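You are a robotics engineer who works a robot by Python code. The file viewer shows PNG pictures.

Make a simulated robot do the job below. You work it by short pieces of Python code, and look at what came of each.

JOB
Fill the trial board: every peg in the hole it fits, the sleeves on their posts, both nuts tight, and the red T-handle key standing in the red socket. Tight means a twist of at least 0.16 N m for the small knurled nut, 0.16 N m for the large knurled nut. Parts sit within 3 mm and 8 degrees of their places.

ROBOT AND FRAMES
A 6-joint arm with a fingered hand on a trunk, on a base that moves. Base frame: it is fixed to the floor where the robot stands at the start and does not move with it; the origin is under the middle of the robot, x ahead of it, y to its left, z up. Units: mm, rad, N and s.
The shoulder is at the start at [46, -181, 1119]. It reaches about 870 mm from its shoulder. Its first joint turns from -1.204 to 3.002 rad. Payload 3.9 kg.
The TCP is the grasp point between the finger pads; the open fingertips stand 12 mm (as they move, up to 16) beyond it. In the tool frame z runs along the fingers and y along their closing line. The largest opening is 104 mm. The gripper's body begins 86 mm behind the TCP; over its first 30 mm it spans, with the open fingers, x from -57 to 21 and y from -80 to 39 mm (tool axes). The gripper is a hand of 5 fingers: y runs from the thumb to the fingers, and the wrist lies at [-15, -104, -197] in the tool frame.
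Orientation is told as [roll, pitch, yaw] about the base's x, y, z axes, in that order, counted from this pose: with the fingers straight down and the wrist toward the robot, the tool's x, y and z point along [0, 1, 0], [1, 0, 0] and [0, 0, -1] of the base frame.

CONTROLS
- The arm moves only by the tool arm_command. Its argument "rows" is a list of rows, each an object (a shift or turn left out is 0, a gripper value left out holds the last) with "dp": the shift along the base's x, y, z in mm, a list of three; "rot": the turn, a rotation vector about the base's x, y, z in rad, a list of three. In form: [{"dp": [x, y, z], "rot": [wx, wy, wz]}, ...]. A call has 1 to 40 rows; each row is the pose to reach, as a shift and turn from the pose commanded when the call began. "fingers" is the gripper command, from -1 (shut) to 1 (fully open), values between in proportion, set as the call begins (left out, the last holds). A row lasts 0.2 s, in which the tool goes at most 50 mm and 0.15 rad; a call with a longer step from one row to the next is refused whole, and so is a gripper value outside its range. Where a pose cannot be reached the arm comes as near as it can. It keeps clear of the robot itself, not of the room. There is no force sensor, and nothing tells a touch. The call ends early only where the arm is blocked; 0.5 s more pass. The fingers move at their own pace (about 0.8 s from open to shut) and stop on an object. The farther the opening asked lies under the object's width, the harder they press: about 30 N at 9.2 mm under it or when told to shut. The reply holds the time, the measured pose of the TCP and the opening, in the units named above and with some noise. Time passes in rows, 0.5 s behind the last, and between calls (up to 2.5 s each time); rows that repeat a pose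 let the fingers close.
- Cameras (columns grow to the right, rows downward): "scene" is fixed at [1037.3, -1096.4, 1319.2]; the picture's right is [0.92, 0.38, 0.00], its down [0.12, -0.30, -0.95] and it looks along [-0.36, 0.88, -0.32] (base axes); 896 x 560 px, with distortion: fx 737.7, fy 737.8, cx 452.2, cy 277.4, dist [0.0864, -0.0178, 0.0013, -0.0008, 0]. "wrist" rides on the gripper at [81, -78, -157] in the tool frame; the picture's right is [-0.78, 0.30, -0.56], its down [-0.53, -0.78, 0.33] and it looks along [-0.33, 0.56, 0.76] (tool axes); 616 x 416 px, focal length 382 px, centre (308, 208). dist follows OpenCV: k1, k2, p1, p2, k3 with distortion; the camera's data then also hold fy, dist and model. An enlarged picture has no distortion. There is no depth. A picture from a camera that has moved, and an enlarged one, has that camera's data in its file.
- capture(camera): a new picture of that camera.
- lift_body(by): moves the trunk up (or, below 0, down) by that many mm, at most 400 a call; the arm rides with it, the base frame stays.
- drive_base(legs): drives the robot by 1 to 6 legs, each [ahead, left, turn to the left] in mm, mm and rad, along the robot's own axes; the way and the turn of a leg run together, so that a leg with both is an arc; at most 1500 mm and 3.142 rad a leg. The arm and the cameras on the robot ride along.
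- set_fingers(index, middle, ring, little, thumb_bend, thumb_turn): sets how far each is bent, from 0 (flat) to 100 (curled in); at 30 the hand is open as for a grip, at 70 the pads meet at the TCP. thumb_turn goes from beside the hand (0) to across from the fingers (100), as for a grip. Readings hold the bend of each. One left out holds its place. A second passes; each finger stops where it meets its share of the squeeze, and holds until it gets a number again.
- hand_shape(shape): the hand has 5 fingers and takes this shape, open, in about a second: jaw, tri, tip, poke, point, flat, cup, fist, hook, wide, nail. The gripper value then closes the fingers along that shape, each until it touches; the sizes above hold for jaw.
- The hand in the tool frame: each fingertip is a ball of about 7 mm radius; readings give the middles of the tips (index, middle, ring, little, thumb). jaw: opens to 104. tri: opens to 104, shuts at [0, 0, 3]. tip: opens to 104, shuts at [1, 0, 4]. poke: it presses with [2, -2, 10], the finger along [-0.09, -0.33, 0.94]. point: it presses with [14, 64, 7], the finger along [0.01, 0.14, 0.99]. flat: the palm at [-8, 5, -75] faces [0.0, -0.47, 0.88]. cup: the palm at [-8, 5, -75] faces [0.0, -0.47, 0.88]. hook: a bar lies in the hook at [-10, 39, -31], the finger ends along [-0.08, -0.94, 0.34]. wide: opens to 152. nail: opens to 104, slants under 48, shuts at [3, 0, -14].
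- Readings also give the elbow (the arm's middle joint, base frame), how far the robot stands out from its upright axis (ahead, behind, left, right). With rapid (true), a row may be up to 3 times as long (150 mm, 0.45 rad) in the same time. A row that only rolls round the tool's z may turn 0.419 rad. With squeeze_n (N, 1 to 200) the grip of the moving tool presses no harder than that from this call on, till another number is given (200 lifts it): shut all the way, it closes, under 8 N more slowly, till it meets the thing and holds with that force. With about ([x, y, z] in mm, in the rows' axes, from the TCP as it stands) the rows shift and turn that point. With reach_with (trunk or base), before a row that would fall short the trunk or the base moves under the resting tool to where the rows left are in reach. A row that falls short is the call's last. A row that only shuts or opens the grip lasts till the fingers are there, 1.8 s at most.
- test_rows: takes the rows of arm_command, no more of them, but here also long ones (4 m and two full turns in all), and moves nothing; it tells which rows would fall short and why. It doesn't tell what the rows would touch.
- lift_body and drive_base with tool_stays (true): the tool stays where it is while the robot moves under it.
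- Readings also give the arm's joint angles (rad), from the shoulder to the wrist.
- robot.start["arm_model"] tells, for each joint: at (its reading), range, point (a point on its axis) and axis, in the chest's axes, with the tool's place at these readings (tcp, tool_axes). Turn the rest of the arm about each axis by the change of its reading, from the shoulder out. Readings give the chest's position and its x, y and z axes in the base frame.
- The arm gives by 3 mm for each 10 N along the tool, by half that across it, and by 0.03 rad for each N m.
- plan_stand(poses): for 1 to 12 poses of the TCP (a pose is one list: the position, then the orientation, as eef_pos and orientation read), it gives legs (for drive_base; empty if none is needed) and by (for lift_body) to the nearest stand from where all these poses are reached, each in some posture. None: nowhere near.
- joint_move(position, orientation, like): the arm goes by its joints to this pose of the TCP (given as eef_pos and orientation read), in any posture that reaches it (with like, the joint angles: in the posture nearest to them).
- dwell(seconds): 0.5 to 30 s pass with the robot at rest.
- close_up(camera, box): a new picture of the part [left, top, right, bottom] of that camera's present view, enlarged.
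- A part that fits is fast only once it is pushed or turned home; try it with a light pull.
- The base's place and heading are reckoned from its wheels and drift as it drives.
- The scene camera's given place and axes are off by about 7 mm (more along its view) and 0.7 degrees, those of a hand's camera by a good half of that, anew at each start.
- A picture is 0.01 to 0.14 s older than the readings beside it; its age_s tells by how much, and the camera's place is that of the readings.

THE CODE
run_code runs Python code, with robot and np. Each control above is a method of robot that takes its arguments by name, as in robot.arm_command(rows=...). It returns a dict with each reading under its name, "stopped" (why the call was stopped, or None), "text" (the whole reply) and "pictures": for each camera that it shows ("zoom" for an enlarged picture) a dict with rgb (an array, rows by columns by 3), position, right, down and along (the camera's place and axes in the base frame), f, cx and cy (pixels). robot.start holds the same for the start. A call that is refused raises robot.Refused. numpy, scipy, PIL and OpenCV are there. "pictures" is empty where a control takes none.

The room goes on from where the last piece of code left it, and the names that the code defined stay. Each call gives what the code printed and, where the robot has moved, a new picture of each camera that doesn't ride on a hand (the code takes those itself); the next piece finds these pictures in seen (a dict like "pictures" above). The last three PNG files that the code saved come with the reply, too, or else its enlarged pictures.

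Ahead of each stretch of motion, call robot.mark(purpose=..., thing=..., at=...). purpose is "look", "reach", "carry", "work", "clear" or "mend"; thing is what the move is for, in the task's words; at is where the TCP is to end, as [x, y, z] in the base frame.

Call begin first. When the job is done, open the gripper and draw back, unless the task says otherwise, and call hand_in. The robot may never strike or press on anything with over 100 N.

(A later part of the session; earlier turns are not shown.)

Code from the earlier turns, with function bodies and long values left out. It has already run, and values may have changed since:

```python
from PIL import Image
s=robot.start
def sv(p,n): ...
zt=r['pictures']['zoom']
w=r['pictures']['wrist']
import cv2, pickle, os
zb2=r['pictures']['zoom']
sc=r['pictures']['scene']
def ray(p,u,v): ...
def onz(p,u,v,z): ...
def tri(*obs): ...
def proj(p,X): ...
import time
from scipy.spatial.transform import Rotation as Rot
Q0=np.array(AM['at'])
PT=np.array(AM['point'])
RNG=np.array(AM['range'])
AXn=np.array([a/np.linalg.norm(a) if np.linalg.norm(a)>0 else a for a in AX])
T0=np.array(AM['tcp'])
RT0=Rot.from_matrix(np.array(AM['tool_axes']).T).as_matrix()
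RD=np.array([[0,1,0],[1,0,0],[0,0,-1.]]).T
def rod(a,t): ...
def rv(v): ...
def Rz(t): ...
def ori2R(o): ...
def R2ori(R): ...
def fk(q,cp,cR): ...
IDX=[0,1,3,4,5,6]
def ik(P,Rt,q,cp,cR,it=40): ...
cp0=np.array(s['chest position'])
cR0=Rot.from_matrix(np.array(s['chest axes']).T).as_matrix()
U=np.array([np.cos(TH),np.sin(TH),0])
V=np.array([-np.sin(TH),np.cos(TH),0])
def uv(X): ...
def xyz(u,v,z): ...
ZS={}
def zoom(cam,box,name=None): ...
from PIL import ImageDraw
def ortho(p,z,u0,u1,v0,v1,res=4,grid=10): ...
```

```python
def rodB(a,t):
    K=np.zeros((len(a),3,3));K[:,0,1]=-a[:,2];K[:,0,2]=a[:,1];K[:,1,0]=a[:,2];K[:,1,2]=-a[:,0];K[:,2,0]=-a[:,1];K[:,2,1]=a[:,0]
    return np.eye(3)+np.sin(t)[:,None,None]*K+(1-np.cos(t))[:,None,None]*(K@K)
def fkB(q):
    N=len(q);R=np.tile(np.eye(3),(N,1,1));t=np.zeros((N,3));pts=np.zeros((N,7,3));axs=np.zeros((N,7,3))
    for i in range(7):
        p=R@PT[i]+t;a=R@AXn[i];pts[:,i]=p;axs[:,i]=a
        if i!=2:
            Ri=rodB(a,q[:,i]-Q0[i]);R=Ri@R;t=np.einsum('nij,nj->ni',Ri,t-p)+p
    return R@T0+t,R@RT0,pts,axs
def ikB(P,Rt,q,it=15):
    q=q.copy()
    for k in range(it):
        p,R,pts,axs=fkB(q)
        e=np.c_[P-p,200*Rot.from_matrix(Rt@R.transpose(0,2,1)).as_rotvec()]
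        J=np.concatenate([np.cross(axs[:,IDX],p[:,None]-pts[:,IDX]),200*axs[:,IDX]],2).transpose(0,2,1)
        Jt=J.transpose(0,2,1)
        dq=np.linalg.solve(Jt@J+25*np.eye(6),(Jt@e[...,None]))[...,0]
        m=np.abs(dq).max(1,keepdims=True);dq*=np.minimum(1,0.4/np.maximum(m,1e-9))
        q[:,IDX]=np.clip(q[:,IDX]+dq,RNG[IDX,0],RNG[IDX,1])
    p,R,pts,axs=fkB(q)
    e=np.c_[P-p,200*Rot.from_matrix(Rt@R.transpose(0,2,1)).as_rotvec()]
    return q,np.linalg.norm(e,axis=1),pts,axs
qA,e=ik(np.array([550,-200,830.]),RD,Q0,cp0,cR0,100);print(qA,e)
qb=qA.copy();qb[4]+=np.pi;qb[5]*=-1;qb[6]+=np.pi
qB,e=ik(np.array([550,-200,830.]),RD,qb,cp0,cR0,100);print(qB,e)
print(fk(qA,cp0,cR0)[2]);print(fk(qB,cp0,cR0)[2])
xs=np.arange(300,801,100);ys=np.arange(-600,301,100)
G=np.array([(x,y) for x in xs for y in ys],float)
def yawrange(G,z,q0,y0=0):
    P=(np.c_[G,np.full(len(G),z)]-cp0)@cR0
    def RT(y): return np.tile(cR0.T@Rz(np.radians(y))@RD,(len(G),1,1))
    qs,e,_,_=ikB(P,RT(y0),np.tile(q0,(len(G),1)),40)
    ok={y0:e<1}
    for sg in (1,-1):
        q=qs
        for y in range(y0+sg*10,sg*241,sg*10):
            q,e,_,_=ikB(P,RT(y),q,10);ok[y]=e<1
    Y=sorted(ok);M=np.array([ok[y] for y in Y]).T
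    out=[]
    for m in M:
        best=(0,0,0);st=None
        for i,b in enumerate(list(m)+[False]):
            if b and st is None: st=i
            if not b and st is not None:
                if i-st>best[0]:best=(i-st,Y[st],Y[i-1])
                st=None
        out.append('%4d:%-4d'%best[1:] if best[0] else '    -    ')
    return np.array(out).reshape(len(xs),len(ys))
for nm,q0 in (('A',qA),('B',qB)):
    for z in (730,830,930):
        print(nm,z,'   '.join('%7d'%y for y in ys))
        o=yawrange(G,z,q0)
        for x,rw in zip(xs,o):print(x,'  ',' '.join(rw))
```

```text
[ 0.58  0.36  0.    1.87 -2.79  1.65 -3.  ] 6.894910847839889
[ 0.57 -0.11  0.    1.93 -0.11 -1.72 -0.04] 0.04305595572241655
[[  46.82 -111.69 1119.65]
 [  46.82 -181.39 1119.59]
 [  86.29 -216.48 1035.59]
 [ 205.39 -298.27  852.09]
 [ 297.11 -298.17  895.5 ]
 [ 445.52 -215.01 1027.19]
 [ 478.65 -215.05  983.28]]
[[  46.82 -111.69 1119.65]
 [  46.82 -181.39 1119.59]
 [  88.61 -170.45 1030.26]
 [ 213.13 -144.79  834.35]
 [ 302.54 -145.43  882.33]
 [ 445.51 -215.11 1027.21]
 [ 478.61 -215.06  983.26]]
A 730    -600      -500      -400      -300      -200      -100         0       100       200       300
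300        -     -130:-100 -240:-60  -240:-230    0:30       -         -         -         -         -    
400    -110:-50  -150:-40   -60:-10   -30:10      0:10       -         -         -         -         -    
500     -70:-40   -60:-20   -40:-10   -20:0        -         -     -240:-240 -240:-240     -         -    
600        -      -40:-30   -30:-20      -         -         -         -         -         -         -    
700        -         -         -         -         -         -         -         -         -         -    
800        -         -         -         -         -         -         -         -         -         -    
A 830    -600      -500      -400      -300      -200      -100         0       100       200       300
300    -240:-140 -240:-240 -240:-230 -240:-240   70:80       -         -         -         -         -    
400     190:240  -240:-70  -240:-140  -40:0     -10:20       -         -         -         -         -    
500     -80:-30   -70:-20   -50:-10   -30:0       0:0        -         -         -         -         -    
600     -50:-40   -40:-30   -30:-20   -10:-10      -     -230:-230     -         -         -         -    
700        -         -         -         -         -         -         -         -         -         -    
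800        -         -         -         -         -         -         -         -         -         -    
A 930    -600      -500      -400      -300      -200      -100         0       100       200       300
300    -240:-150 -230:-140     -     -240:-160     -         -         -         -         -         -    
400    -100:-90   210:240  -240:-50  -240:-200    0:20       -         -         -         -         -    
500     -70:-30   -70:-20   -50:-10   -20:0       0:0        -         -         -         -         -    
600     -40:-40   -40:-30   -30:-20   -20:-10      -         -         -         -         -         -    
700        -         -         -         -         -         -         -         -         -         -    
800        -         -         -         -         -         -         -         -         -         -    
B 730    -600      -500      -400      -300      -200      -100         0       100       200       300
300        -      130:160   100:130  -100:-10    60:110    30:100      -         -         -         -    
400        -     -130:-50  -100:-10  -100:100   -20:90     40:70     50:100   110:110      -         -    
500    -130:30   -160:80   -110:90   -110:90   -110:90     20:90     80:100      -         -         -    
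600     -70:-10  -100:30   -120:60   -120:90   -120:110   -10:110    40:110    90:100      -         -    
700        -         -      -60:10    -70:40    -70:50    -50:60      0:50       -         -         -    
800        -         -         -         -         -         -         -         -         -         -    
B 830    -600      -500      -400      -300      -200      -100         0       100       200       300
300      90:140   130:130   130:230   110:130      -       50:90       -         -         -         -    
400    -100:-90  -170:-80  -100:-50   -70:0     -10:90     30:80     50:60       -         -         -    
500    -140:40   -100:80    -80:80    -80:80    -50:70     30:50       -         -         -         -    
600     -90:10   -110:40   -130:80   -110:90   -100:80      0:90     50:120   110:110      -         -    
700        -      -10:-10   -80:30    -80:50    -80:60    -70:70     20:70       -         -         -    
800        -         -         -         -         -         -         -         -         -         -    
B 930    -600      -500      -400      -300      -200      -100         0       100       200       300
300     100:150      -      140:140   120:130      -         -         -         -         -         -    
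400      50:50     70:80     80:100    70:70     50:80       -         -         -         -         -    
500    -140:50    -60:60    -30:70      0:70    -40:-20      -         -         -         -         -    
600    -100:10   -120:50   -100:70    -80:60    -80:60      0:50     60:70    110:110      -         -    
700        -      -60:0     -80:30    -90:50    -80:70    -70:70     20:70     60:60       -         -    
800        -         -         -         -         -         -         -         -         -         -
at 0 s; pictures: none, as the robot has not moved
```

```python
rng=np.random.default_rng(0)
def allsol(P,Rt,cp,cR,n=150):
    q=rng.uniform(RNG[:,0],RNG[:,1],(n,7))
    q,e,pts,_=ikB(np.tile((np.array(P)-cp)@cR,(n,1)),np.tile(cR.T@Rt,(n,1,1)),q,40)
    out=[]
    for qi,ei,pi in zip(q,e,pts):
        if ei<0.5 and all(np.abs(qi-o[0]).max()>0.1 for o in out): out.append((qi,pi@cR.T+cp))
    return out
for P in ([550,-200,730],[550,-400,730],[500,0,730],[550,-200,830]):
    for y in (-120,-60,0,60,120,180):
        for q,pts in allsol(P,Rz(np.radians(y))@RD,cp0,cR0): print(P,y,q,'elbow',pts[3].round())
def rows_to(P,Rt,P0,R0):
    return dict(dp=[float(a) for a in np.array(P)-P0],rot=[float(a) for a in Rot.from_matrix(Rt@R0.T).as_rotvec()])
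P0=np.array(s['eef_pos'])
for P,y in [([550,-200,830],0),([600,-200,830],40),([600,-200,830],-60),([700,-200,830],20)]:
    print(robot.test_rows(rows=[rows_to(P,Rz(np.radians(y))@RD,P0,RD)])['text'])
for P,y in [([550,-200,830],0),([900,-200,830],0),([900,-200,830],120)]:
    print(robot.plan_stand(poses=[P+[0,0,np.radians(y)]])['text'])
```

```text
[550, -200, 730] -60 [ 0.52 -0.3   0.    1.46 -0.85 -1.52  1.01] elbow [194. -83. 838.]
[550, -200, 730] -60 [ 0.5  -0.04  0.    1.75  2.55  1.73 -2.3 ] elbow [ 193. -168.  822.]
[550, -200, 730] 0 [ 0.41 -0.1   0.    1.79 -0.09 -1.42 -0.02] elbow [ 165. -150.  811.]
[550, -200, 730] 60 [ 0.61  0.39  0.    1.28 -2.2   1.49  2.02] elbow [ 212. -307.  860.]
[550, -200, 730] 60 [ 0.58  0.19  0.    1.62  0.74 -1.68 -0.87] elbow [ 214. -242.  839.]
[550, -200, 730] 120 [ 1.    0.27  0.    0.66 -2.46  1.96  0.94] elbow [ 309. -268.  935.]
[550, -400, 730] -120 [ 0.89  0.13  0.    0.89 -0.52 -1.89  1.89] elbow [ 293. -224.  900.]
[550, -400, 730] -60 [ 0.53  0.22  0.    1.49 -0.33 -1.52  0.96] elbow [ 198. -252.  832.]
[550, -400, 730] 0 [ 0.42  0.78  0.    1.37 -2.3   1.07  2.98] elbow [ 140. -414.  902.]
[550, -400, 730] 0 [ 0.39  0.54  0.    1.65  0.52 -1.25  0.04] elbow [ 148. -351.  852.]
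[550, -400, 730] 0 [-1.04  2.51  0.    1.33 -1.83 -0.15 -1.92] elbow [ 305. -376. 1195.]
[550, -400, 730] 60 [ 0.73  0.6   0.    1.19  1.12 -1.6  -1.17] elbow [ 224. -367.  909.]
[550, -400, 730] 60 [ 0.78  0.68  0.    0.74 -1.97  1.5   1.57] elbow [ 226. -388.  931.]
[500, 0, 730] 60 [ 0.46 -0.09  0.    1.62 -2.68  1.58  2.2 ] elbow [ 179. -152.  816.]
[500, 0, 730] 120 [ 0.79 -0.1   0.    1.07 -2.6   1.98  1.27] elbow [ 269. -149.  875.]
[550, -200, 830] -60 [ 0.66 -0.34  0.    1.6  -0.9  -1.73  0.84] elbow [229. -72. 865.]
[550, -200, 830] -60 [ 0.64 -0.05  0.    1.9   2.48  1.96 -2.48] elbow [ 233. -164.  845.]
[550, -200, 830] 0 [ 0.57 -0.11  0.    1.93 -0.11 -1.72 -0.04] elbow [ 213. -145.  834.]
[550, -200, 830] 60 [ 0.73  0.43  0.    1.42 -2.17  1.69  2.2 ] elbow [ 240. -320.  887.]
[550, -200, 830] 60 [ 0.7   0.22  0.    1.77  0.81 -1.89 -0.69] elbow [ 246. -254.  863.]
would fall short: row 1 (row 1: joint 6 at its end (1 is at the shoulder); short by 12.0 mm and 0.0 rad; another posture of the arm reaches the last pose; with reach_with the robot looks for a place from which the rows are in reach)
fingertips at the last pose, as now bent (base frame): [[607.0, -193.0, 829.0], [608.0, -210.0, 828.0], [608.0, -227.0, 832.0], [606.0, -242.0, 851.0], [490.0, -199.0, 830.0]]
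would fall short: row 1 (row 1: joint 6 at its end (1 is at the shoulder); short by 205.0 mm and 0.454 rad; another posture of the arm reaches the last pose; with reach_with the robot looks for a place from which the rows are in reach)
fingertips at the last pose, as now bent (base frame): [[640.0, -157.0, 829.0], [652.0, -169.0, 828.0], [662.0, -182.0, 832.0], [671.0, -195.0, 851.0], [554.0, -236.0, 830.0]]
would fall short: row 1 (row 1: joint 5 at its end (1 is at the shoulder); short by 305.0 mm and 0.995 rad; another posture of the arm reaches the last pose; with reach_with the robot looks for a place from which the rows are in reach)
fingertips at the last pose, as now bent (base frame): [[633.0, -246.0, 829.0], [619.0, -255.0, 828.0], [605.0, -264.0, 832.0], [591.0, -269.0, 851.0], [570.0, -147.0, 830.0]]
would fall short: row 1 (row 1: joint 6 at its end (1 is at the shoulder); short by 243.0 mm and 0.227 rad; another posture of the arm reaches the last pose; with reach_with the robot looks for a place from which the rows are in reach)
fingertips at the last pose, as now bent (base frame): [[752.0, -173.0, 829.0], [758.0, -189.0, 828.0], [764.0, -205.0, 832.0], [768.0, -219.0, 851.0], [644.0, -219.0, 830.0]]
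legs: []
by: 0.0
legs: [[225.0, 0.0, 0.0]]
by: -100.0
legs: [[300.0, -75.0, 0.0], [0.0, 0.0, 0.524]]
by: -100.0
at 0 s; pictures: scene
```

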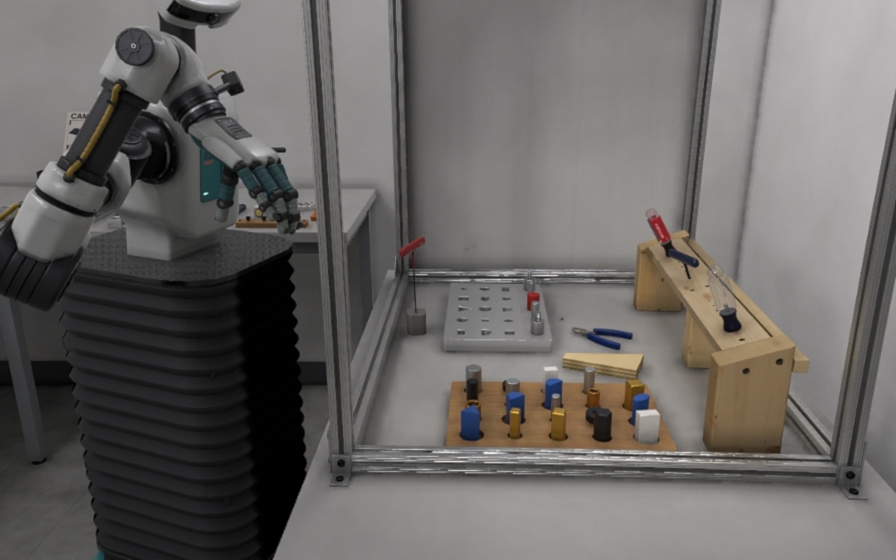

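```python
t0=time.time()
print(os.cpu_count())
o,d=ray(ZS['k'],362,88); t=(-95-o@V)/(d@V); print('key top',uv(o+t*d))
print('holder',uv(onz(ZS['k'],383,515,770)))
GX=np.arange(150,801,25);GY=np.arange(-750,276,25);GZ=np.array([0,50,100,150,200]);GW=np.arange(-150,151,10)
xx,yy,zz=np.meshgrid(GX,GY,GZ,indexing='ij')
Pg=(np.c_[xx.ravel(),yy.ravel(),825-zz.ravel()]-cp0)@cR0
keep=np.linalg.norm(Pg-PT[1],axis=1)<880
Pk=Pg[keep];print(len(Pk))
TQ=np.full((len(GW),len(Pg),7),np.nan)
def seedB(Pk,y):
    az=np.arctan2(Pk[:,1]+180,Pk[:,0]-40)
    q=np.tile(qB,(len(Pk),1));rel=np.radians(y)-az
    q[:,1]=np.clip(-az*0.9+0.1,-0.3,1.5);q[:,4]=np.clip(0.7*rel,-1.2,1.3);q[:,6]=np.clip(-0.9*rel,-2,2);q[:,3]=1.5
    return q
for k,y in enumerate(GW):
    q,e,_,_=ikB(Pk,np.tile(cR0.T@Rz(np.radians(y))@RD,(len(Pk),1,1)),seedB(Pk,y),16)
    ok=(e<1)&(q[:,5]<0)
    q[~ok]=np.nan;TQ[k,keep]=q
    if time.time()-t0>100: print('stop',k);break
print(time.time()-t0,np.isfinite(TQ[...,0]).mean())
```

```text
2
key top [468.7  -95.   936.93]
holder [ 475.72 -118.38  770.  ]
5177
21.157321214675903 0.2172043010752688
at 0 s; pictures: none, as the robot has not moved
```

```python
CU=[579,637,695.5,754,813];RV=[-511,-467,-424,-381];HU=[561.5,605.5,649.5,700];HV=[88,28.5,-30.5,-89.5,-148.5]
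ANY=[(a,b) for a in range(-90,136,15) for b in range(-90,136,15)]
def sym(a,n,b=0): return [(a+i*n,b+j*n) for i in range(-3,4) for j in range(-3,4) if -130<=a+i*n<=190 and -130<=b+j*n<=190]
ITEMS=dict(r12=((2,1),(0,0),ANY),hexL=((3,0),(1,0),sym(20,60)),whiteL=((4,0),(2,0),sym(101,180)+sym(11,180,90)),sq20=((4,2),(0,1),sym(15,90)),
 oval=((4,1),(1,1),sym(130,180)),r16=((3,3),(2,1),ANY),tri=((0,0),(0,2),sym(76,120)+sym(16,120,60)),r24=((0,3),(1,2),ANY),trap=((1,1),(2,2),[(125,0),(-55,180)]),
 r20=((1,2),(0,3),ANY),sq12=((1,0),(1,3),sym(-15,90)),hexS=((0,2),(2,3),sym(38,60)),whiteM=((2,3),(0,4),sym(105,180)+sym(15,180,90)),D=((2,2),(1,4),[(127,0),(-53,180)]),
 sq16=((2,0),(2,4),sym(-17,90)),slS=((3,2),(3,1),ANY),slL=((0,1),(3,3),ANY),nutS=((1,3),(3,0),ANY),nutL=((3,1),(3,4),ANY))
Qall=TQ.reshape(-1,7);okk=np.isfinite(Qall[:,0])
_p,_R,_pts,_ax=fkB(Qall[okk])
def armspheres(p,R,pts,axs):
    Wp=pts[:,5]-61.8*axs[:,5]
    Wp2=pts[:,5]+61.8*axs[:,5]
    dist=lambda X:np.linalg.norm(np.cross(X-pts[:,4],axs[:,4]),axis=1)
    Wp=np.where((dist(Wp)<dist(Wp2))[:,None],Wp,Wp2)
    L=[(pts[:,3],72),((pts[:,3]+pts[:,2])/2,60),(pts[:,4],62),(pts[:,4]*.67+Wp*.33,55),(pts[:,4]*.33+Wp*.67,48),(Wp,55),(pts[:,5],55),(pts[:,6],48)]
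    for c,r in [((81,-78,-157),32),((-15,-60,-135),45),((-5,-45,-85),30),((-15,10,-90),42)]: L.append((p+R@np.array(c,float),r))
    return np.stack([a for a,_ in L],1),np.array([r for _,r in L],float)
SP,SR=armspheres(_p,_R,_pts,_ax)
SPall=np.full((len(Qall),len(SR),3),np.nan,np.float32);SPall[okk]=SP@cR0.T+cp0
SPall=SPall.reshape(len(GW),len(GX),len(GY),len(GZ),len(SR),3);TQ5=TQ.reshape(len(GW),len(GX),len(GY),len(GZ),7)
BOX=dict(table=([365,-2000,700],[1200,300,770]),rail=([397,-570,770],[428,220,801]),postR=([397,-572,770],[428,-540,1700]),postL=([405,188,770],[440,222,1700]),side=([405,190,770],[1100,222,1700]),
  key=([455,-145,770],[490,-65,942]),rack=([885,-520,770],[1020,130,1010]),tray=([548,-535,770],[851,-347,832]),board=([530,-181,770],[722,121,835]))
def clear(S,skip=()):
    out=np.full(S.shape[:-2],1e9)
    for k,(lo,hi) in BOX.items():
        if k in skip: continue
        d=np.linalg.norm(np.maximum(np.maximum(np.array(lo)-S,S-np.array(hi)),0),axis=-1)-SR
        out=np.minimum(out,d.min(-1))
    return out
def feas(u,v,ub,vb,h):
    c,s_=np.cos(np.radians(h)),np.sin(np.radians(h))
    x=c*(u-ub)+s_*(v-vb);y=-s_*(u-ub)+c*(v-vb)
    ix,iy=int(round((x-GX[0])/25)),int(round((y-GY[0])/25))
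    if not(0<=ix<len(GX) and 0<=iy<len(GY)): return np.zeros((len(GW),len(GZ)),bool)
    S=SPall[:,ix,iy].astype(float)+np.array([x-GX[ix],y-GY[iy],0]);S[...,2]+=GZ[None,:,None]
    S=np.stack([ub+c*S[...,0]-s_*S[...,1],vb+s_*S[...,0]+c*S[...,1],S[...,2]],-1)
    with np.errstate(invalid='ignore'): return clear(S)>12
def umax(h):
    h=np.radians(abs(h));return 365-25-(160*np.cos(h)+112*np.sin(h)+62)
res=[]
for h in (-10,0,10,20,30,40,50,60):
  for du in (0,40,80):
    ub=umax(h)-du
    for vb in range(-350,101,50):
        F={}
        for n,(a,b,prs) in ITEMS.items():
            fa=feas(CU[a[0]],RV[a[1]],ub,vb,h);fb=feas(HU[b[0]],HV[b[1]],ub,vb,h)
            m=np.zeros(len(GZ),bool);anyz=False
            for pa,pb in prs:
                ia,ib=int(round((pa-h+150)/10)),int(round((pb-h+150)/10))
                if 0<=ia<len(GW) and 0<=ib<len(GW):
                    m|=fa[ia]&fb[ib];anyz|=fa[ia].any()&fb[ib].any()
            F[n]=(m,anyz)
        res.append((max(sum(f[0][k] for f in F.values()) for k in range(5)),sum(f[0].any() for f in F.values()),sum(f[1] for f in F.values()),h,round(ub),vb,F))
res.sort(key=lambda r:-(r[0]+r[1]+r[2]))
for r in res[:25]:
    print(r[:6],[sum(f[0][k] for f in r[6].values()) for k in range(5)],[n for n,f in r[6].items() if not f[0].any()])
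for n in ITEMS: print(n,sum(r[6][n][0].any() for r in res),[r[3:6] for r in res if r[6][n][0].any()][:6])
```

```text
(np.int64(16), np.int64(17), np.int64(18), 30, 43, -150) [np.int64(2), np.int64(8), np.int64(8), np.int64(14), np.int64(16)] ['sq20', 'trap']
(np.int64(16), np.int64(17), np.int64(17), 30, 83, -50) [np.int64(5), np.int64(9), np.int64(11), np.int64(15), np.int64(16)] ['whiteL', 'D']
(np.int64(15), np.int64(17), np.int64(17), 30, 43, -50) [np.int64(10), np.int64(10), np.int64(12), np.int64(15), np.int64(14)] ['whiteL', 'D']
(np.int64(13), np.int64(17), np.int64(19), 30, 3, -200) [np.int64(5), np.int64(9), np.int64(13), np.int64(11), np.int64(11)] ['sq20', 'trap']
(np.int64(15), np.int64(16), np.int64(16), 20, 89, -100) [np.int64(0), np.int64(4), np.int64(7), np.int64(15), np.int64(14)] ['sq20', 'oval', 'D']
(np.int64(14), np.int64(15), np.int64(18), 30, 43, -100) [np.int64(5), np.int64(8), np.int64(11), np.int64(14), np.int64(14)] ['whiteL', 'sq20', 'trap', 'D']
(np.int64(15), np.int64(15), np.int64(16), 20, 89, 50) [np.int64(9), np.int64(13), np.int64(15), np.int64(14), np.int64(12)] ['whiteL', 'sq20', 'trap', 'D']
(np.int64(14), np.int64(15), np.int64(16), 20, 89, -150) [np.int64(1), np.int64(4), np.int64(8), np.int64(13), np.int64(14)] ['sq20', 'oval', 'trap', 'D']
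(np.int64(14), np.int64(15), np.int64(16), 20, 49, 0) [np.int64(11), np.int64(12), np.int64(13), np.int64(14), np.int64(13)] ['whiteL', 'sq20', 'trap', 'D']
(np.int64(13), np.int64(16), np.int64(16), 30, 3, -100) [np.int64(8), np.int64(10), np.int64(13), np.int64(13), np.int64(13)] ['whiteL', 'trap', 'D']
(np.int64(14), np.int64(15), np.int64(15), 20, 89, 0) [np.int64(7), np.int64(10), np.int64(11), np.int64(14), np.int64(14)] ['whiteL', 'sq20', 'trap', 'D']
(np.int64(14), np.int64(14), np.int64(16), 30, 83, -100) [np.int64(3), np.int64(3), np.int64(8), np.int64(11), np.int64(14)] ['whiteL', 'sq20', 'trap', 'whiteM', 'D']
(np.int64(13), np.int64(15), np.int64(16), 30, 3, -150) [np.int64(6), np.int64(10), np.int64(13), np.int64(13), np.int64(11)] ['whiteL', 'sq20', 'trap', 'D']
(np.int64(14), np.int64(14), np.int64(15), 10, 101, -50) [np.int64(1), np.int64(3), np.int64(8), np.int64(10), np.int64(14)] ['whiteL', 'sq20', 'oval', 'trap', 'D']
(np.int64(14), np.int64(14), np.int64(15), 20, 89, -50) [np.int64(3), np.int64(7), np.int64(11), np.int64(13), np.int64(14)] ['whiteL', 'sq20', 'oval', 'trap', 'D']
(np.int64(13), np.int64(15), np.int64(15), 20, 49, -150) [np.int64(3), np.int64(5), np.int64(13), np.int64(13), np.int64(13)] ['sq20', 'oval', 'trap', 'D']
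(np.int64(14), np.int64(14), np.int64(15), 20, 49, -100) [np.int64(3), np.int64(7), np.int64(13), np.int64(13), np.int64(14)] ['whiteL', 'sq20', 'oval', 'trap', 'D']
(np.int64(14), np.int64(14), np.int64(15), 20, 49, -50) [np.int64(9), np.int64(12), np.int64(12), np.int64(13), np.int64(14)] ['whiteL', 'sq20', 'oval', 'trap', 'D']
(np.int64(14), np.int64(14), np.int64(14), 10, 101, 0) [np.int64(2), np.int64(5), np.int64(10), np.int64(13), np.int64(14)] ['whiteL', 'sq20', 'oval', 'trap', 'D']
(np.int64(13), np.int64(14), np.int64(15), 20, 89, -200) [np.int64(1), np.int64(5), np.int64(8), np.int64(11), np.int64(13)] ['whiteL', 'sq20', 'oval', 'trap', 'D']
(np.int64(14), np.int64(14), np.int64(14), 20, 9, -100) [np.int64(8), np.int64(9), np.int64(13), np.int64(14), np.int64(11)] ['whiteL', 'sq20', 'oval', 'trap', 'D']
(np.int64(14), np.int64(14), np.int64(14), 30, 83, -150) [np.int64(1), np.int64(2), np.int64(6), np.int64(10), np.int64(14)] ['oval', 'tri', 'trap', 'whiteM', 'D']
(np.int64(13), np.int64(14), np.int64(14), 10, 101, 50) [np.int64(9), np.int64(12), np.int64(13), np.int64(12), np.int64(13)] ['whiteL', 'sq20', 'oval', 'trap', 'D']
(np.int64(13), np.int64(14), np.int64(14), 10, 61, -50) [np.int64(2), np.int64(6), np.int64(11), np.int64(13), np.int64(13)] ['whiteL', 'sq20', 'oval', 'trap', 'D']
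(np.int64(13), np.int64(14), np.int64(14), 10, 61, 50) [np.int64(10), np.int64(13), np.int64(12), np.int64(11), np.int64(10)] ['whiteL', 'sq20', 'oval', 'trap', 'D']
r12 92 [(30, 43, -150), (30, 83, -50), (30, 43, -50), (30, 3, -200), (20, 89, -100), (30, 43, -100)]
hexL 43 [(30, 43, -150), (30, 83, -50), (30, 43, -50), (30, 3, -200), (20, 89, -100), (30, 43, -100)]
whiteL 6 [(30, 43, -150), (30, 3, -200), (20, 89, -100), (20, 89, -150), (20, 49, -150), (30, 83, -150)]
sq20 18 [(30, 83, -50), (30, 43, -50), (30, 3, -100), (30, 83, -150), (30, 83, 0), (40, 3, -250)]
oval 35 [(30, 43, -150), (30, 83, -50), (30, 43, -50), (30, 3, -200), (30, 43, -100), (20, 89, 50)]
r16 143 [(30, 43, -150), (30, 83, -50), (30, 43, -50), (30, 3, -200), (20, 89, -100), (30, 43, -100)]
tri 96 [(30, 43, -150), (30, 83, -50), (30, 43, -50), (30, 3, -200), (20, 89, -100), (30, 43, -100)]
r24 143 [(30, 43, -150), (30, 83, -50), (30, 43, -50), (30, 3, -200), (20, 89, -100), (30, 43, -100)]
trap 3 [(30, 83, -50), (30, 43, -50), (20, 89, -100)]
r20 141 [(30, 43, -150), (30, 83, -50), (30, 43, -50), (30, 3, -200), (20, 89, -100), (30, 43, -100)]
sq12 121 [(30, 43, -150), (30, 83, -50), (30, 43, -50), (30, 3, -200), (20, 89, -100), (30, 43, -100)]
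hexS 143 [(30, 43, -150), (30, 83, -50), (30, 43, -50), (30, 3, -200), (20, 89, -100), (30, 43, -100)]
whiteM 134 [(30, 43, -150), (30, 83, -50), (30, 43, -50), (30, 3, -200), (20, 89, -100), (30, 43, -100)]
D 5 [(30, 43, -150), (30, 3, -200), (40, 3, -250), (30, 83, -250), (40, 43, -250)]
sq16 132 [(30, 43, -150), (30, 83, -50), (30, 43, -50), (30, 3, -200), (20, 89, -100), (30, 43, -100)]
slS 125 [(30, 43, -150), (30, 83, -50), (30, 43, -50), (30, 3, -200), (20, 89, -100), (30, 43, -100)]
slL 132 [(30, 43, -150), (30, 83, -50), (30, 43, -50), (30, 3, -200), (20, 89, -100), (30, 43, -100)]
nutS 111 [(30, 43, -150), (30, 83, -50), (30, 43, -50), (30, 3, -200), (20, 89, -100), (30, 43, -100)]
nutL 147 [(30, 43, -150), (30, 83, -50), (30, 43, -50), (30, 3, -200), (20, 89, -100), (30, 43, -100)]
at 0 s; pictures: none, as the robot has not moved
```

```python
for P,y in [([550,-200,730],-60),([550,-200,730],0),([500,-200,680],0),([450,-200,700],0),([500,-200,780],0),([550,-200,830],0),([600,-200,730],0),([600,-100,730],20),([550,-300,730],0),([500,-300,680],0),([450,-300,680],0),([450,-400,680],0),([600,-200,680],0),([550,-200,630],0),([550,0,680],30),([550,0,680],60)]:
    so=allsol(P,Rz(np.radians(y))@RD,cp0,cR0,60)
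    print(P,y,robot.plan_stand(poses=[P+[0,0,np.radians(y)]])['text'].replace('\n',' '),[(pts[3].round().tolist(),round(q[5],1)) for q,pts in so])
```

```text
[550, -200, 730] -60 legs: [] by: 0.0 [([193.0, -168.0, 822.0], np.float64(1.7)), ([194.0, -83.0, 838.0], np.float64(-1.5))]
[550, -200, 730] 0 legs: [] by: 0.0 [([165.0, -150.0, 811.0], np.float64(-1.4))]
[500, -200, 680] 0 legs: [] by: -100.0 [([104.0, -147.0, 794.0], np.float64(-1.3))]
[450, -200, 700] 0 legs: [] by: 0.0 [([65.0, -137.0, 791.0], np.float64(-1.4)), ([66.0, -320.0, 818.0], np.float64(1.3))]
[500, -200, 780] 0 legs: [] by: 0.0 [([143.0, -316.0, 832.0], np.float64(1.5)), ([149.0, -139.0, 806.0], np.float64(-1.6))]
[550, -200, 830] 0 legs: [] by: 0.0 [([213.0, -145.0, 834.0], np.float64(-1.7))]
[600, -200, 730] 0 legs: [] by: 0.0 [([207.0, -155.0, 830.0], np.float64(-1.3))]
[600, -100, 730] 20 legs: [] by: 0.0 [([212.0, -99.0, 843.0], np.float64(-1.4)), ([217.0, -206.0, 836.0], np.float64(1.3))]
[550, -300, 730] 0 legs: [] by: 0.0 [([159.0, -261.0, 817.0], np.float64(-1.4))]
[500, -300, 680] 0 legs: [] by: 0.0 [([96.0, -268.0, 803.0], np.float64(-1.3)), ([308.0, -381.0, 1165.0], np.float64(-0.5))]
[450, -300, 680] 0 legs: [] by: 0.0 [([43.0, -287.0, 805.0], np.float64(-1.2)), ([53.0, -410.0, 878.0], np.float64(1.0)), ([279.0, -415.0, 1161.0], np.float64(-0.6))]
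[450, -400, 680] 0 legs: [] by: 0.0 [([32.0, -400.0, 870.0], np.float64(-1.0)), ([294.0, -394.0, 1185.0], np.float64(0.5))]
[600, -200, 680] 0 legs: [] by: 0.0 [([195.0, -158.0, 823.0], np.float64(-1.2))]
[550, -200, 630] 0 legs: [[0.0, 75.0, 0.0]] by: 0.0 [([142.0, -156.0, 802.0], np.float64(-1.1))]
[550, 0, 680] 30 legs: [[0.0, 75.0, 0.0]] by: 0.0 []
[550, 0, 680] 60 legs: [] by: -100.0 [([212.0, -158.0, 832.0], np.float64(1.4)), ([202.0, -70.0, 848.0], np.float64(-1.5))]
at 0 s; pictures: scene
```

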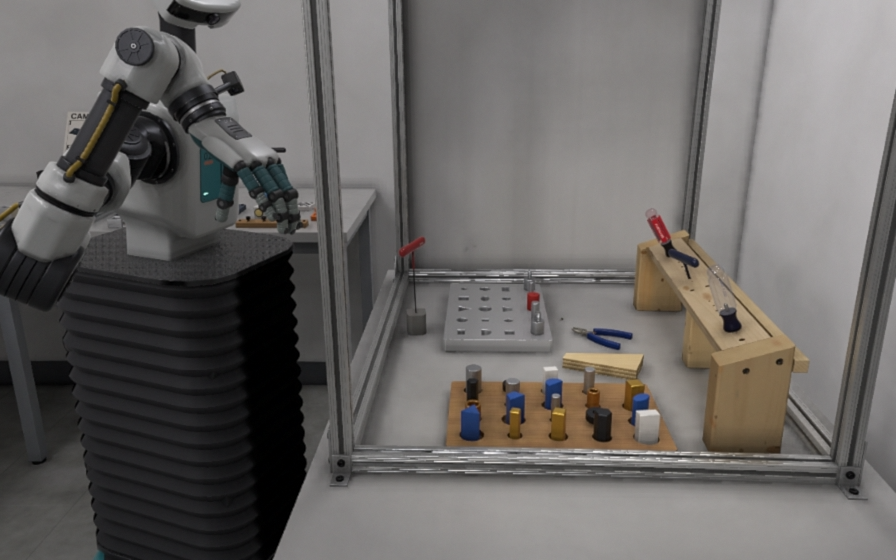

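```python
zz_=zoom('scene',[50,130,330,330],'z1.png');ZS['bel']=zz_
I=Image.fromarray(zz_['rgb']);d=ImageDraw.Draw(I)
def dl(d,p,pts,col): d.line([tuple(x) for x in proj(p,np.array(pts,float))],fill=col)
dl(d,zz_,[(0,0,700),(0,0,1200)],'yellow')
for z,c in ((850,'red'),(900,'lime'),(950,'cyan')): dl(d,zz_,[(-210,-160,z),(210,-160,z),(210,160,z),(-210,160,z),(-210,-160,z)],c)
I.save('z1.png')
```

```text
at 0 s; pictures: z1.png
```

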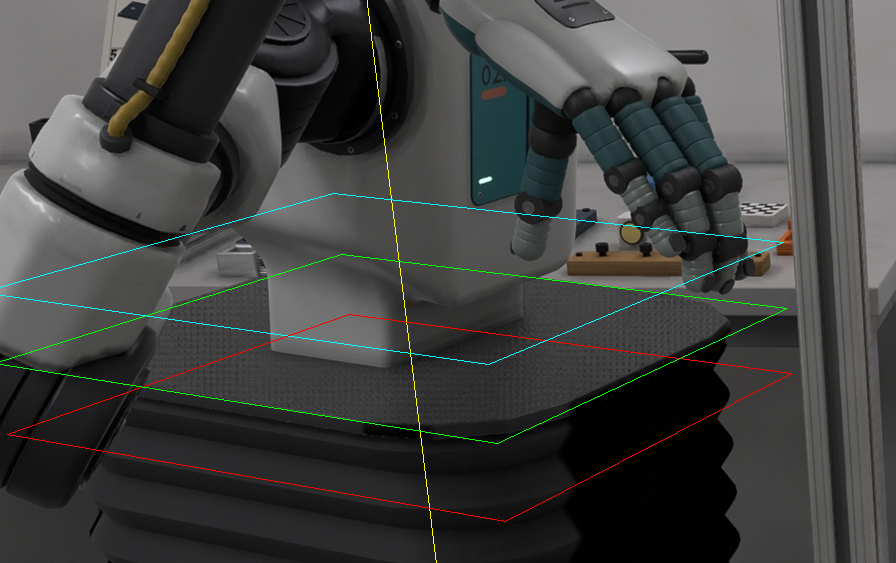

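```python
t0=time.time()
GW=np.arange(-150,181,10)
def table(br):
    T=np.full((len(GW),len(Pg),7),np.nan)
    for k,y in enumerate(GW):
        q=seedB(Pk,y)
        if br=='A': q[:,4]-=np.pi;q[:,5]*=-1;q[:,6]+=np.pi;q[:,1]+=0.3
        if br=='C': q[:,4]+=np.pi;q[:,5]*=-1;q[:,6]-=np.pi;q[:,1]+=0.3
        q=np.clip(q,RNG[:,0],RNG[:,1])
        q,e,_,_=ikB(Pk,np.tile(cR0.T@Rz(np.radians(y))@RD,(len(Pk),1,1)),q,16)
        ok=(e<1)&((q[:,5]<0) if br=='B' else (q[:,5]>0))
        q[~ok]=np.nan;T[k,keep]=q
    Q=T.reshape(-1,7);ok=np.isfinite(Q[:,0])
    S,_=armspheres(*fkB(Q[ok]))
    Sa=np.full((len(Q),len(SR),3),np.nan,np.float32);Sa[ok]=S@cR0.T+cp0
    return T.reshape(len(GW),len(GX),len(GY),len(GZ),7),Sa.reshape(len(GW),len(GX),len(GY),len(GZ),len(SR),3)
TB={b:table(b) for b in 'BAC'}
print(time.time()-t0)
def selfclear(S):
    dxy=np.linalg.norm(np.maximum(np.abs(S[...,:2])-np.array([145,105]),0),axis=-1)-60
    d=np.hypot(np.maximum(dxy,0),np.maximum(S[...,2]-902,0))+np.minimum(dxy,0)*(S[...,2]<902)-SR
    return d.min(-1)
for b in 'BAC':
  for iz in (1,3):
    print(b,'dz',GZ[iz],' '.join('%9d'%y for y in GY[6::4]))
    with np.errstate(invalid='ignore'): ok=selfclear(TB[b][1][:,:,:,iz])>0
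    for ix in range(10,26,2):
        row=[]
        for iy in range(6,len(GY),4):
            m=ok[:,ix,iy];best=(0,0,0);st=None
            for i,bb in enumerate(list(m)+[False]):
                if bb and st is None: st=i
                if not bb and st is not None:
                    if i-st>best[0]:best=(i-st,GW[st],GW[i-1])
                    st=None
            row.append('%4d:%-4d'%best[1:] if best[0] else '    -    ')
        print(GX[ix],'       ',' '.join(row))
```

```text
70.66591143608093
B dz 50      -600      -500      -400      -300      -200      -100         0       100       200
400           30:80     50:90    -80:-30   -20:100    30:90       -         -         -         -    
450         -150:-30  -100:-30   -90:90    -20:90     40:80       -         -         -         -    
500         -130:40   -120:80   -100:90    -10:90     50:80       -         -         -         -    
550         -110:20   -140:60   -120:100   -10:90     50:90       -      100:100      -         -    
600          -80:0    -110:40   -120:70    -10:100    40:120    70:120    80:120   100:100      -    
650             -      -80:10   -100:50   -100:70     20:80     40:90     50:90     70:80       -    
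700             -      -40:-30   -70:20    -80:40    -70:60    -60:60     10:60       -         -    
750             -         -         -      -40:10    -40:30    -30:30      0:10       -         -    
B dz 150      -600      -500      -400      -300      -200      -100         0       100       200
400         -150:50   -130:100   -90:110   -10:110    40:100      -         -         -         -    
450         -140:40   -150:90    -80:100   -10:100    50:100      -         -         -         -    
500         -120:20   -140:60    -70:110     0:110    60:100      -      170:170      -         -    
550          -90:0    -120:40    -60:80      0:110    70:130   110:140   110:130      -         -    
600          -50:-30   -90:20   -110:50      0:80     50:90     80:100    80:100    80:80       -    
650             -      -60:-10   -80:30    -10:50     30:70     50:70     50:70     60:60       -    
700             -         -      -40:-10   -50:20    -50:40    -40:40    -20:40       -         -    
750             -         -         -         -         -         -         -         -         -    
A dz 50      -600      -500      -400      -300      -200      -100         0       100       200
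400           30:70     50:100    50:100    30:100    40:100    30:90       -         -         -    
450          -10:50     10:100    20:100    30:100    30:100    30:90       -         -         -    
500          -10:30      0:80     10:100    20:100    20:100    40:100      -      120:130      -    
550          -20:10      0:50     10:90     10:110    20:110    50:110    90:150    90:130   100:100 
600          -20:-10   -10:30      0:60     10:90     10:110    40:120    60:110    60:100    70:80  
650             -      -10:10      0:40      0:60     10:80     20:90     40:80     60:70       -    
700             -         -      -10:10      0:40     10:50     20:60     40:60       -         -    
750             -         -         -        0:0      10:20     20:30       -         -         -    
A dz 150      -600      -500      -400      -300      -200      -100         0       100       200
400          -20:40      0:140    10:120    20:120    30:120    40:90       -         -         -    
450          -20:30      0:80     10:120    20:120    20:120    50:80       -         -         -    
500          -20:10    -10:50     10:100    10:130    20:130   100:130   130:150   120:140   110:110 
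550          -30:-10   -10:30      0:70     10:100    10:130    70:130   100:120   100:110    80:90  
600             -      -10:10      0:50      0:70     10:90     50:100    70:90     70:80     60:60  
650             -      -20:-20   -10:20      0:50     10:60     30:70     40:70     50:50       -    
700             -         -      -10:-10     0:20     10:30     20:40     30:30       -         -    
750             -         -         -         -         -         -         -         -         -    
C dz 50      -600      -500      -400      -300      -200      -100         0       100       200
400             -         -         -         -         -         -         -         -         -    
450             -         -         -       20:40       -         -         -         -         -    
500         -140:-140     -         -      -70:-70      -         -         -         -         -    
550         -110:-110 -140:-110  -90:-90   -80:-70      -         -         -         -         -    
600          -90:-90  -110:-100 -130:-80  -100:-60  -140:-140  -90:-90  -100:-100     -         -    
650             -      -90:-80  -100:-70  -110:-60  -100:-40   -90:-50   -70:-70      -         -    
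700             -         -      -70:-60   -80:-50   -80:-40   -70:-20   -50:-10   -10:0        -    
750             -         -         -      -50:-50   -50:-40   -30:-20   -10:-10      -         -    
C dz 150      -600      -500      -400      -300      -200      -100         0       100       200
400          -20:-20      -        0:30     40:60       -         -         -         -         -    
450             -        0:10     20:40    -90:-70      -         -         -         -         -    
500             -     -150:-150 -120:-100  -80:-70      -         -         -         -         -    
550             -     -120:-110 -140:-90  -150:-60  -150:-150     -         -         -         -    
600             -      -90:-90  -110:-80  -120:-60  -110:-90  -100:-90      -         -         -    
650             -         -      -80:-70   -90:-50   -90:-60   -70:-60   -50:-50      -         -    
700             -         -         -      -60:-50   -60:-40   -50:-20   -20:-10      -         -    
750             -         -         -         -         -         -         -         -         -
at 0 s; pictures: none, as the robot has not moved
```

```python
t0=time.time()
with np.errstate(invalid='ignore'): SC={b:selfclear(TB[b][1])>0 for b in 'BAC'}
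def feas(u,v,ub,vb,h,b):
    c,s_=np.cos(np.radians(h)),np.sin(np.radians(h))
    x=c*(u-ub)+s_*(v-vb);y=-s_*(u-ub)+c*(v-vb)
    ix,iy=int(round((x-GX[0])/25)),int(round((y-GY[0])/25))
    if not(0<=ix<len(GX) and 0<=iy<len(GY)): return np.zeros((len(GW),len(GZ)),bool)
    m=SC[b][:,ix,iy].copy()
    if not m.any(): return m
    S=TB[b][1][:,ix,iy][m].astype(float)+np.array([x-GX[ix],y-GY[iy],0]);S[...,2]+=GZ[np.nonzero(m)[1]][:,None]
    S=np.stack([ub+c*S[...,0]-s_*S[...,1],vb+s_*S[...,0]+c*S[...,1],S[...,2]],-1)
    m[m]=clear(S)>10
    return m
def umax(h):
    h=np.radians(abs(h));return 365-25-(150*np.cos(h)+108*np.sin(h)+62)
PR={n:np.array(v[2]) for n,v in ITEMS.items()}
res=[]
for b,hs in (('B',(10,20,30,40,50,60,70,80)),('A',(-30,-15,0,15,30))):
 for h in hs:
  for du in (0,40,80):
    ub=umax(h)-du
    for vb in range(-350,151,50):
        F={}
        for n,(a,bb,prs) in ITEMS.items():
            fa=feas(CU[a[0]],RV[a[1]],ub,vb,h,b);fb=feas(HU[bb[0]],HV[bb[1]],ub,vb,h,b)
            I_=np.round((PR[n]-h+150)/10).astype(int);I_=I_[((I_>=0)&(I_<len(GW))).all(1)]
            F[n]=((fa[I_[:,0]]&fb[I_[:,1]]).any(0),(fa[I_[:,0]].any(1)&fb[I_[:,1]].any(1)).any())
        res.append((int(max(sum(f[0][k] for f in F.values()) for k in range(5))),int(sum(f[0].any() for f in F.values())),int(sum(f[1] for f in F.values())),b,h,round(ub),vb,F))
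res.sort(key=lambda r:-(r[0]+r[1]+r[2]))
for r in res[:25]+[r for r in res if r[3]=='A'][:5]:
    print(r[:7],[int(sum(f[0][k] for f in r[7].values())) for k in range(5)],[n for n,f in r[7].items() if not f[0].any()])
for n in ITEMS: print(n,sum(r[7][n][0].any() for r in res),[r[3:7] for r in res if r[7][n][0].any()][:6])
print(time.time()-t0)
```

```text
(14, 15, 15, 'B', 30, 54, -150) [1, 3, 6, 12, 14] ['sq20', 'oval', 'trap', 'D']
(14, 14, 15, 'B', 30, 14, -100) [6, 6, 11, 12, 14] ['whiteL', 'sq20', 'oval', 'trap', 'D']
(14, 14, 14, 'B', 20, 20, -50) [7, 7, 12, 14, 12] ['whiteL', 'sq20', 'oval', 'trap', 'D']
(13, 14, 14, 'B', 30, 14, -150) [2, 7, 13, 13, 10] ['sq20', 'oval', 'tri', 'trap', 'D']
(12, 13, 15, 'B', 40, 14, -150) [2, 3, 5, 9, 12] ['whiteL', 'sq20', 'oval', 'tri', 'trap', 'D']
(13, 13, 13, 'B', 20, 100, 50) [5, 6, 7, 10, 13] ['r12', 'hexL', 'whiteL', 'sq20', 'oval', 'D']
(11, 13, 15, 'B', 30, 14, -200) [5, 6, 10, 10, 11] ['hexL', 'whiteL', 'sq20', 'oval', 'tri', 'trap']
(13, 13, 13, 'B', 30, 14, -50) [5, 8, 8, 12, 13] ['hexL', 'whiteL', 'sq20', 'oval', 'trap', 'D']
(12, 13, 13, 'B', 20, 60, 50) [6, 8, 9, 12, 9] ['r12', 'hexL', 'whiteL', 'sq20', 'oval', 'D']
(12, 13, 13, 'B', 20, 20, -100) [6, 7, 12, 10, 10] ['whiteL', 'sq20', 'oval', 'trap', 'r20', 'D']
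(11, 13, 14, 'B', 20, 20, 0) [7, 8, 10, 11, 11] ['hexL', 'whiteL', 'sq20', 'oval', 'trap', 'D']
(12, 12, 14, 'B', 30, 54, -100) [2, 4, 8, 10, 12] ['r12', 'whiteL', 'sq20', 'oval', 'tri', 'trap', 'D']
(10, 13, 14, 'B', 10, 32, 0) [6, 8, 8, 10, 8] ['hexL', 'whiteL', 'sq20', 'oval', 'trap', 'D']
(12, 12, 13, 'B', 20, 60, -50) [4, 7, 9, 10, 12] ['r12', 'whiteL', 'sq20', 'oval', 'tri', 'trap', 'D']
(11, 13, 13, 'B', 20, 20, -200) [4, 8, 11, 8, 9] ['whiteL', 'sq20', 'oval', 'trap', 'whiteM', 'D']
(10, 13, 14, 'B', 20, 20, -150) [7, 10, 10, 8, 9] ['whiteL', 'sq20', 'oval', 'trap', 'r20', 'D']
(9, 13, 15, 'B', 40, 54, -350) [1, 3, 6, 9, 9] ['whiteL', 'sq20', 'trap', 'sq12', 'D', 'nutS']
(12, 12, 13, 'B', 40, 14, -200) [3, 2, 5, 9, 12] ['hexL', 'whiteL', 'sq20', 'oval', 'tri', 'trap', 'whiteM']
(12, 12, 12, 'B', 20, 100, 0) [3, 4, 7, 10, 12] ['r12', 'hexL', 'whiteL', 'sq20', 'oval', 'tri', 'D']
(10, 13, 13, 'B', 20, 60, -150) [3, 7, 9, 10, 10] ['sq20', 'oval', 'trap', 'r20', 'sq12', 'D']
(11, 12, 13, 'B', 20, 60, -100) [2, 4, 7, 10, 11] ['r12', 'whiteL', 'oval', 'r24', 'trap', 'r20', 'sq12']
(12, 12, 12, 'B', 30, 94, -50) [3, 4, 7, 9, 12] ['r12', 'hexL', 'whiteL', 'sq20', 'oval', 'tri', 'D']
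(12, 12, 12, 'B', 30, 54, -50) [5, 5, 7, 12, 11] ['r12', 'hexL', 'whiteL', 'sq20', 'oval', 'tri', 'D']
(10, 13, 13, 'B', 30, 14, -300) [6, 9, 9, 8, 10] ['hexL', 'whiteL', 'oval', 'trap', 'D', 'nutS']
(11, 12, 13, 'B', 40, 14, -100) [3, 6, 10, 10, 11] ['hexL', 'whiteL', 'sq20', 'oval', 'tri', 'trap', 'D']
(9, 9, 9, 'A', 15, 105, -50) [1, 2, 3, 5, 9] ['r12', 'hexL', 'whiteL', 'sq20', 'oval', 'tri', 'trap', 'sq12', 'D', 'sq16']
(9, 9, 9, 'A', 15, 105, 50) [3, 4, 6, 9, 7] ['r12', 'hexL', 'whiteL', 'sq20', 'oval', 'tri', 'trap', 'sq12', 'D', 'slL']
(7, 10, 10, 'A', 15, 65, 50) [7, 6, 7, 7, 6] ['hexL', 'whiteL', 'sq20', 'oval', 'tri', 'trap', 'sq12', 'D', 'slL']
(8, 9, 10, 'A', 30, 94, 0) [3, 3, 8, 7, 7] ['r12', 'hexL', 'whiteL', 'sq20', 'oval', 'tri', 'trap', 'sq12', 'D', 'sq16']
(7, 9, 10, 'A', 0, 48, 0) [4, 4, 3, 7, 3] ['hexL', 'whiteL', 'sq20', 'oval', 'tri', 'trap', 'sq12', 'D', 'slS', 'slL']
r12 71 [('B', 30, 54, -150), ('B', 30, 14, -100), ('B', 20, 20, -50), ('B', 30, 14, -150), ('B', 40, 14, -150), ('B', 30, 14, -200)]
hexL 25 [('B', 30, 54, -150), ('B', 30, 14, -100), ('B', 20, 20, -50), ('B', 30, 14, -150), ('B', 40, 14, -150), ('B', 20, 20, -100)]
whiteL 6 [('B', 30, 54, -150), ('B', 30, 14, -150), ('B', 20, 60, -150), ('B', 30, 54, -200), ('B', 10, 72, -100), ('A', 30, 94, -150)]
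sq20 13 [('B', 20, 60, -100), ('B', 30, 14, -300), ('B', 40, 54, -100), ('B', 20, 100, -100), ('B', 40, 54, -150), ('B', 30, 94, -150)]
oval 11 [('B', 40, 54, -350), ('B', 40, 14, -300), ('B', 20, 100, -50), ('B', 30, 94, -100), ('B', 40, 14, -350), ('B', 20, 100, -100)]
r16 203 [('B', 30, 54, -150), ('B', 30, 14, -100), ('B', 20, 20, -50), ('B', 30, 14, -150), ('B', 40, 14, -150), ('B', 20, 100, 50)]
tri 56 [('B', 30, 54, -150), ('B', 30, 14, -100), ('B', 20, 20, -50), ('B', 20, 100, 50), ('B', 30, 14, -50), ('B', 20, 60, 50)]
r24 198 [('B', 30, 54, -150), ('B', 30, 14, -100), ('B', 20, 20, -50), ('B', 30, 14, -150), ('B', 40, 14, -150), ('B', 20, 100, 50)]
trap 6 [('B', 20, 100, 50), ('B', 20, 60, 50), ('B', 20, 100, 0), ('B', 30, 94, -50), ('B', 30, 54, -50), ('B', 10, 112, 100)]
r20 161 [('B', 30, 54, -150), ('B', 30, 14, -100), ('B', 20, 20, -50), ('B', 30, 14, -150), ('B', 40, 14, -150), ('B', 20, 100, 50)]
sq12 75 [('B', 30, 54, -150), ('B', 30, 14, -100), ('B', 20, 20, -50), ('B', 30, 14, -150), ('B', 40, 14, -150), ('B', 20, 100, 50)]
hexS 148 [('B', 30, 54, -150), ('B', 30, 14, -100), ('B', 20, 20, -50), ('B', 30, 14, -150), ('B', 40, 14, -150), ('B', 20, 100, 50)]
whiteM 133 [('B', 30, 54, -150), ('B', 30, 14, -100), ('B', 20, 20, -50), ('B', 30, 14, -150), ('B', 40, 14, -150), ('B', 20, 100, 50)]
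D 9 [('B', 30, 14, -200), ('B', 40, 14, -200), ('B', 20, 60, -100), ('B', 10, 72, -50), ('B', 30, 54, -200), ('B', 10, 72, 0)]
sq16 114 [('B', 30, 54, -150), ('B', 30, 14, -100), ('B', 20, 20, -50), ('B', 30, 14, -150), ('B', 40, 14, -150), ('B', 20, 100, 50)]
slS 174 [('B', 30, 54, -150), ('B', 30, 14, -100), ('B', 20, 20, -50), ('B', 30, 14, -150), ('B', 40, 14, -150), ('B', 20, 100, 50)]
slL 130 [('B', 30, 54, -150), ('B', 30, 14, -100), ('B', 20, 20, -50), ('B', 30, 14, -150), ('B', 40, 14, -150), ('B', 20, 100, 50)]
nutS 177 [('B', 30, 54, -150), ('B', 30, 14, -100), ('B', 20, 20, -50), ('B', 30, 14, -150), ('B', 40, 14, -150), ('B', 20, 100, 50)]
nutL 166 [('B', 30, 54, -150), ('B', 30, 14, -100), ('B', 20, 20, -50), ('B', 30, 14, -150), ('B', 40, 14, -150), ('B', 20, 100, 50)]
9.550968647003174
at 0 s; pictures: none, as the robot has not moved
```

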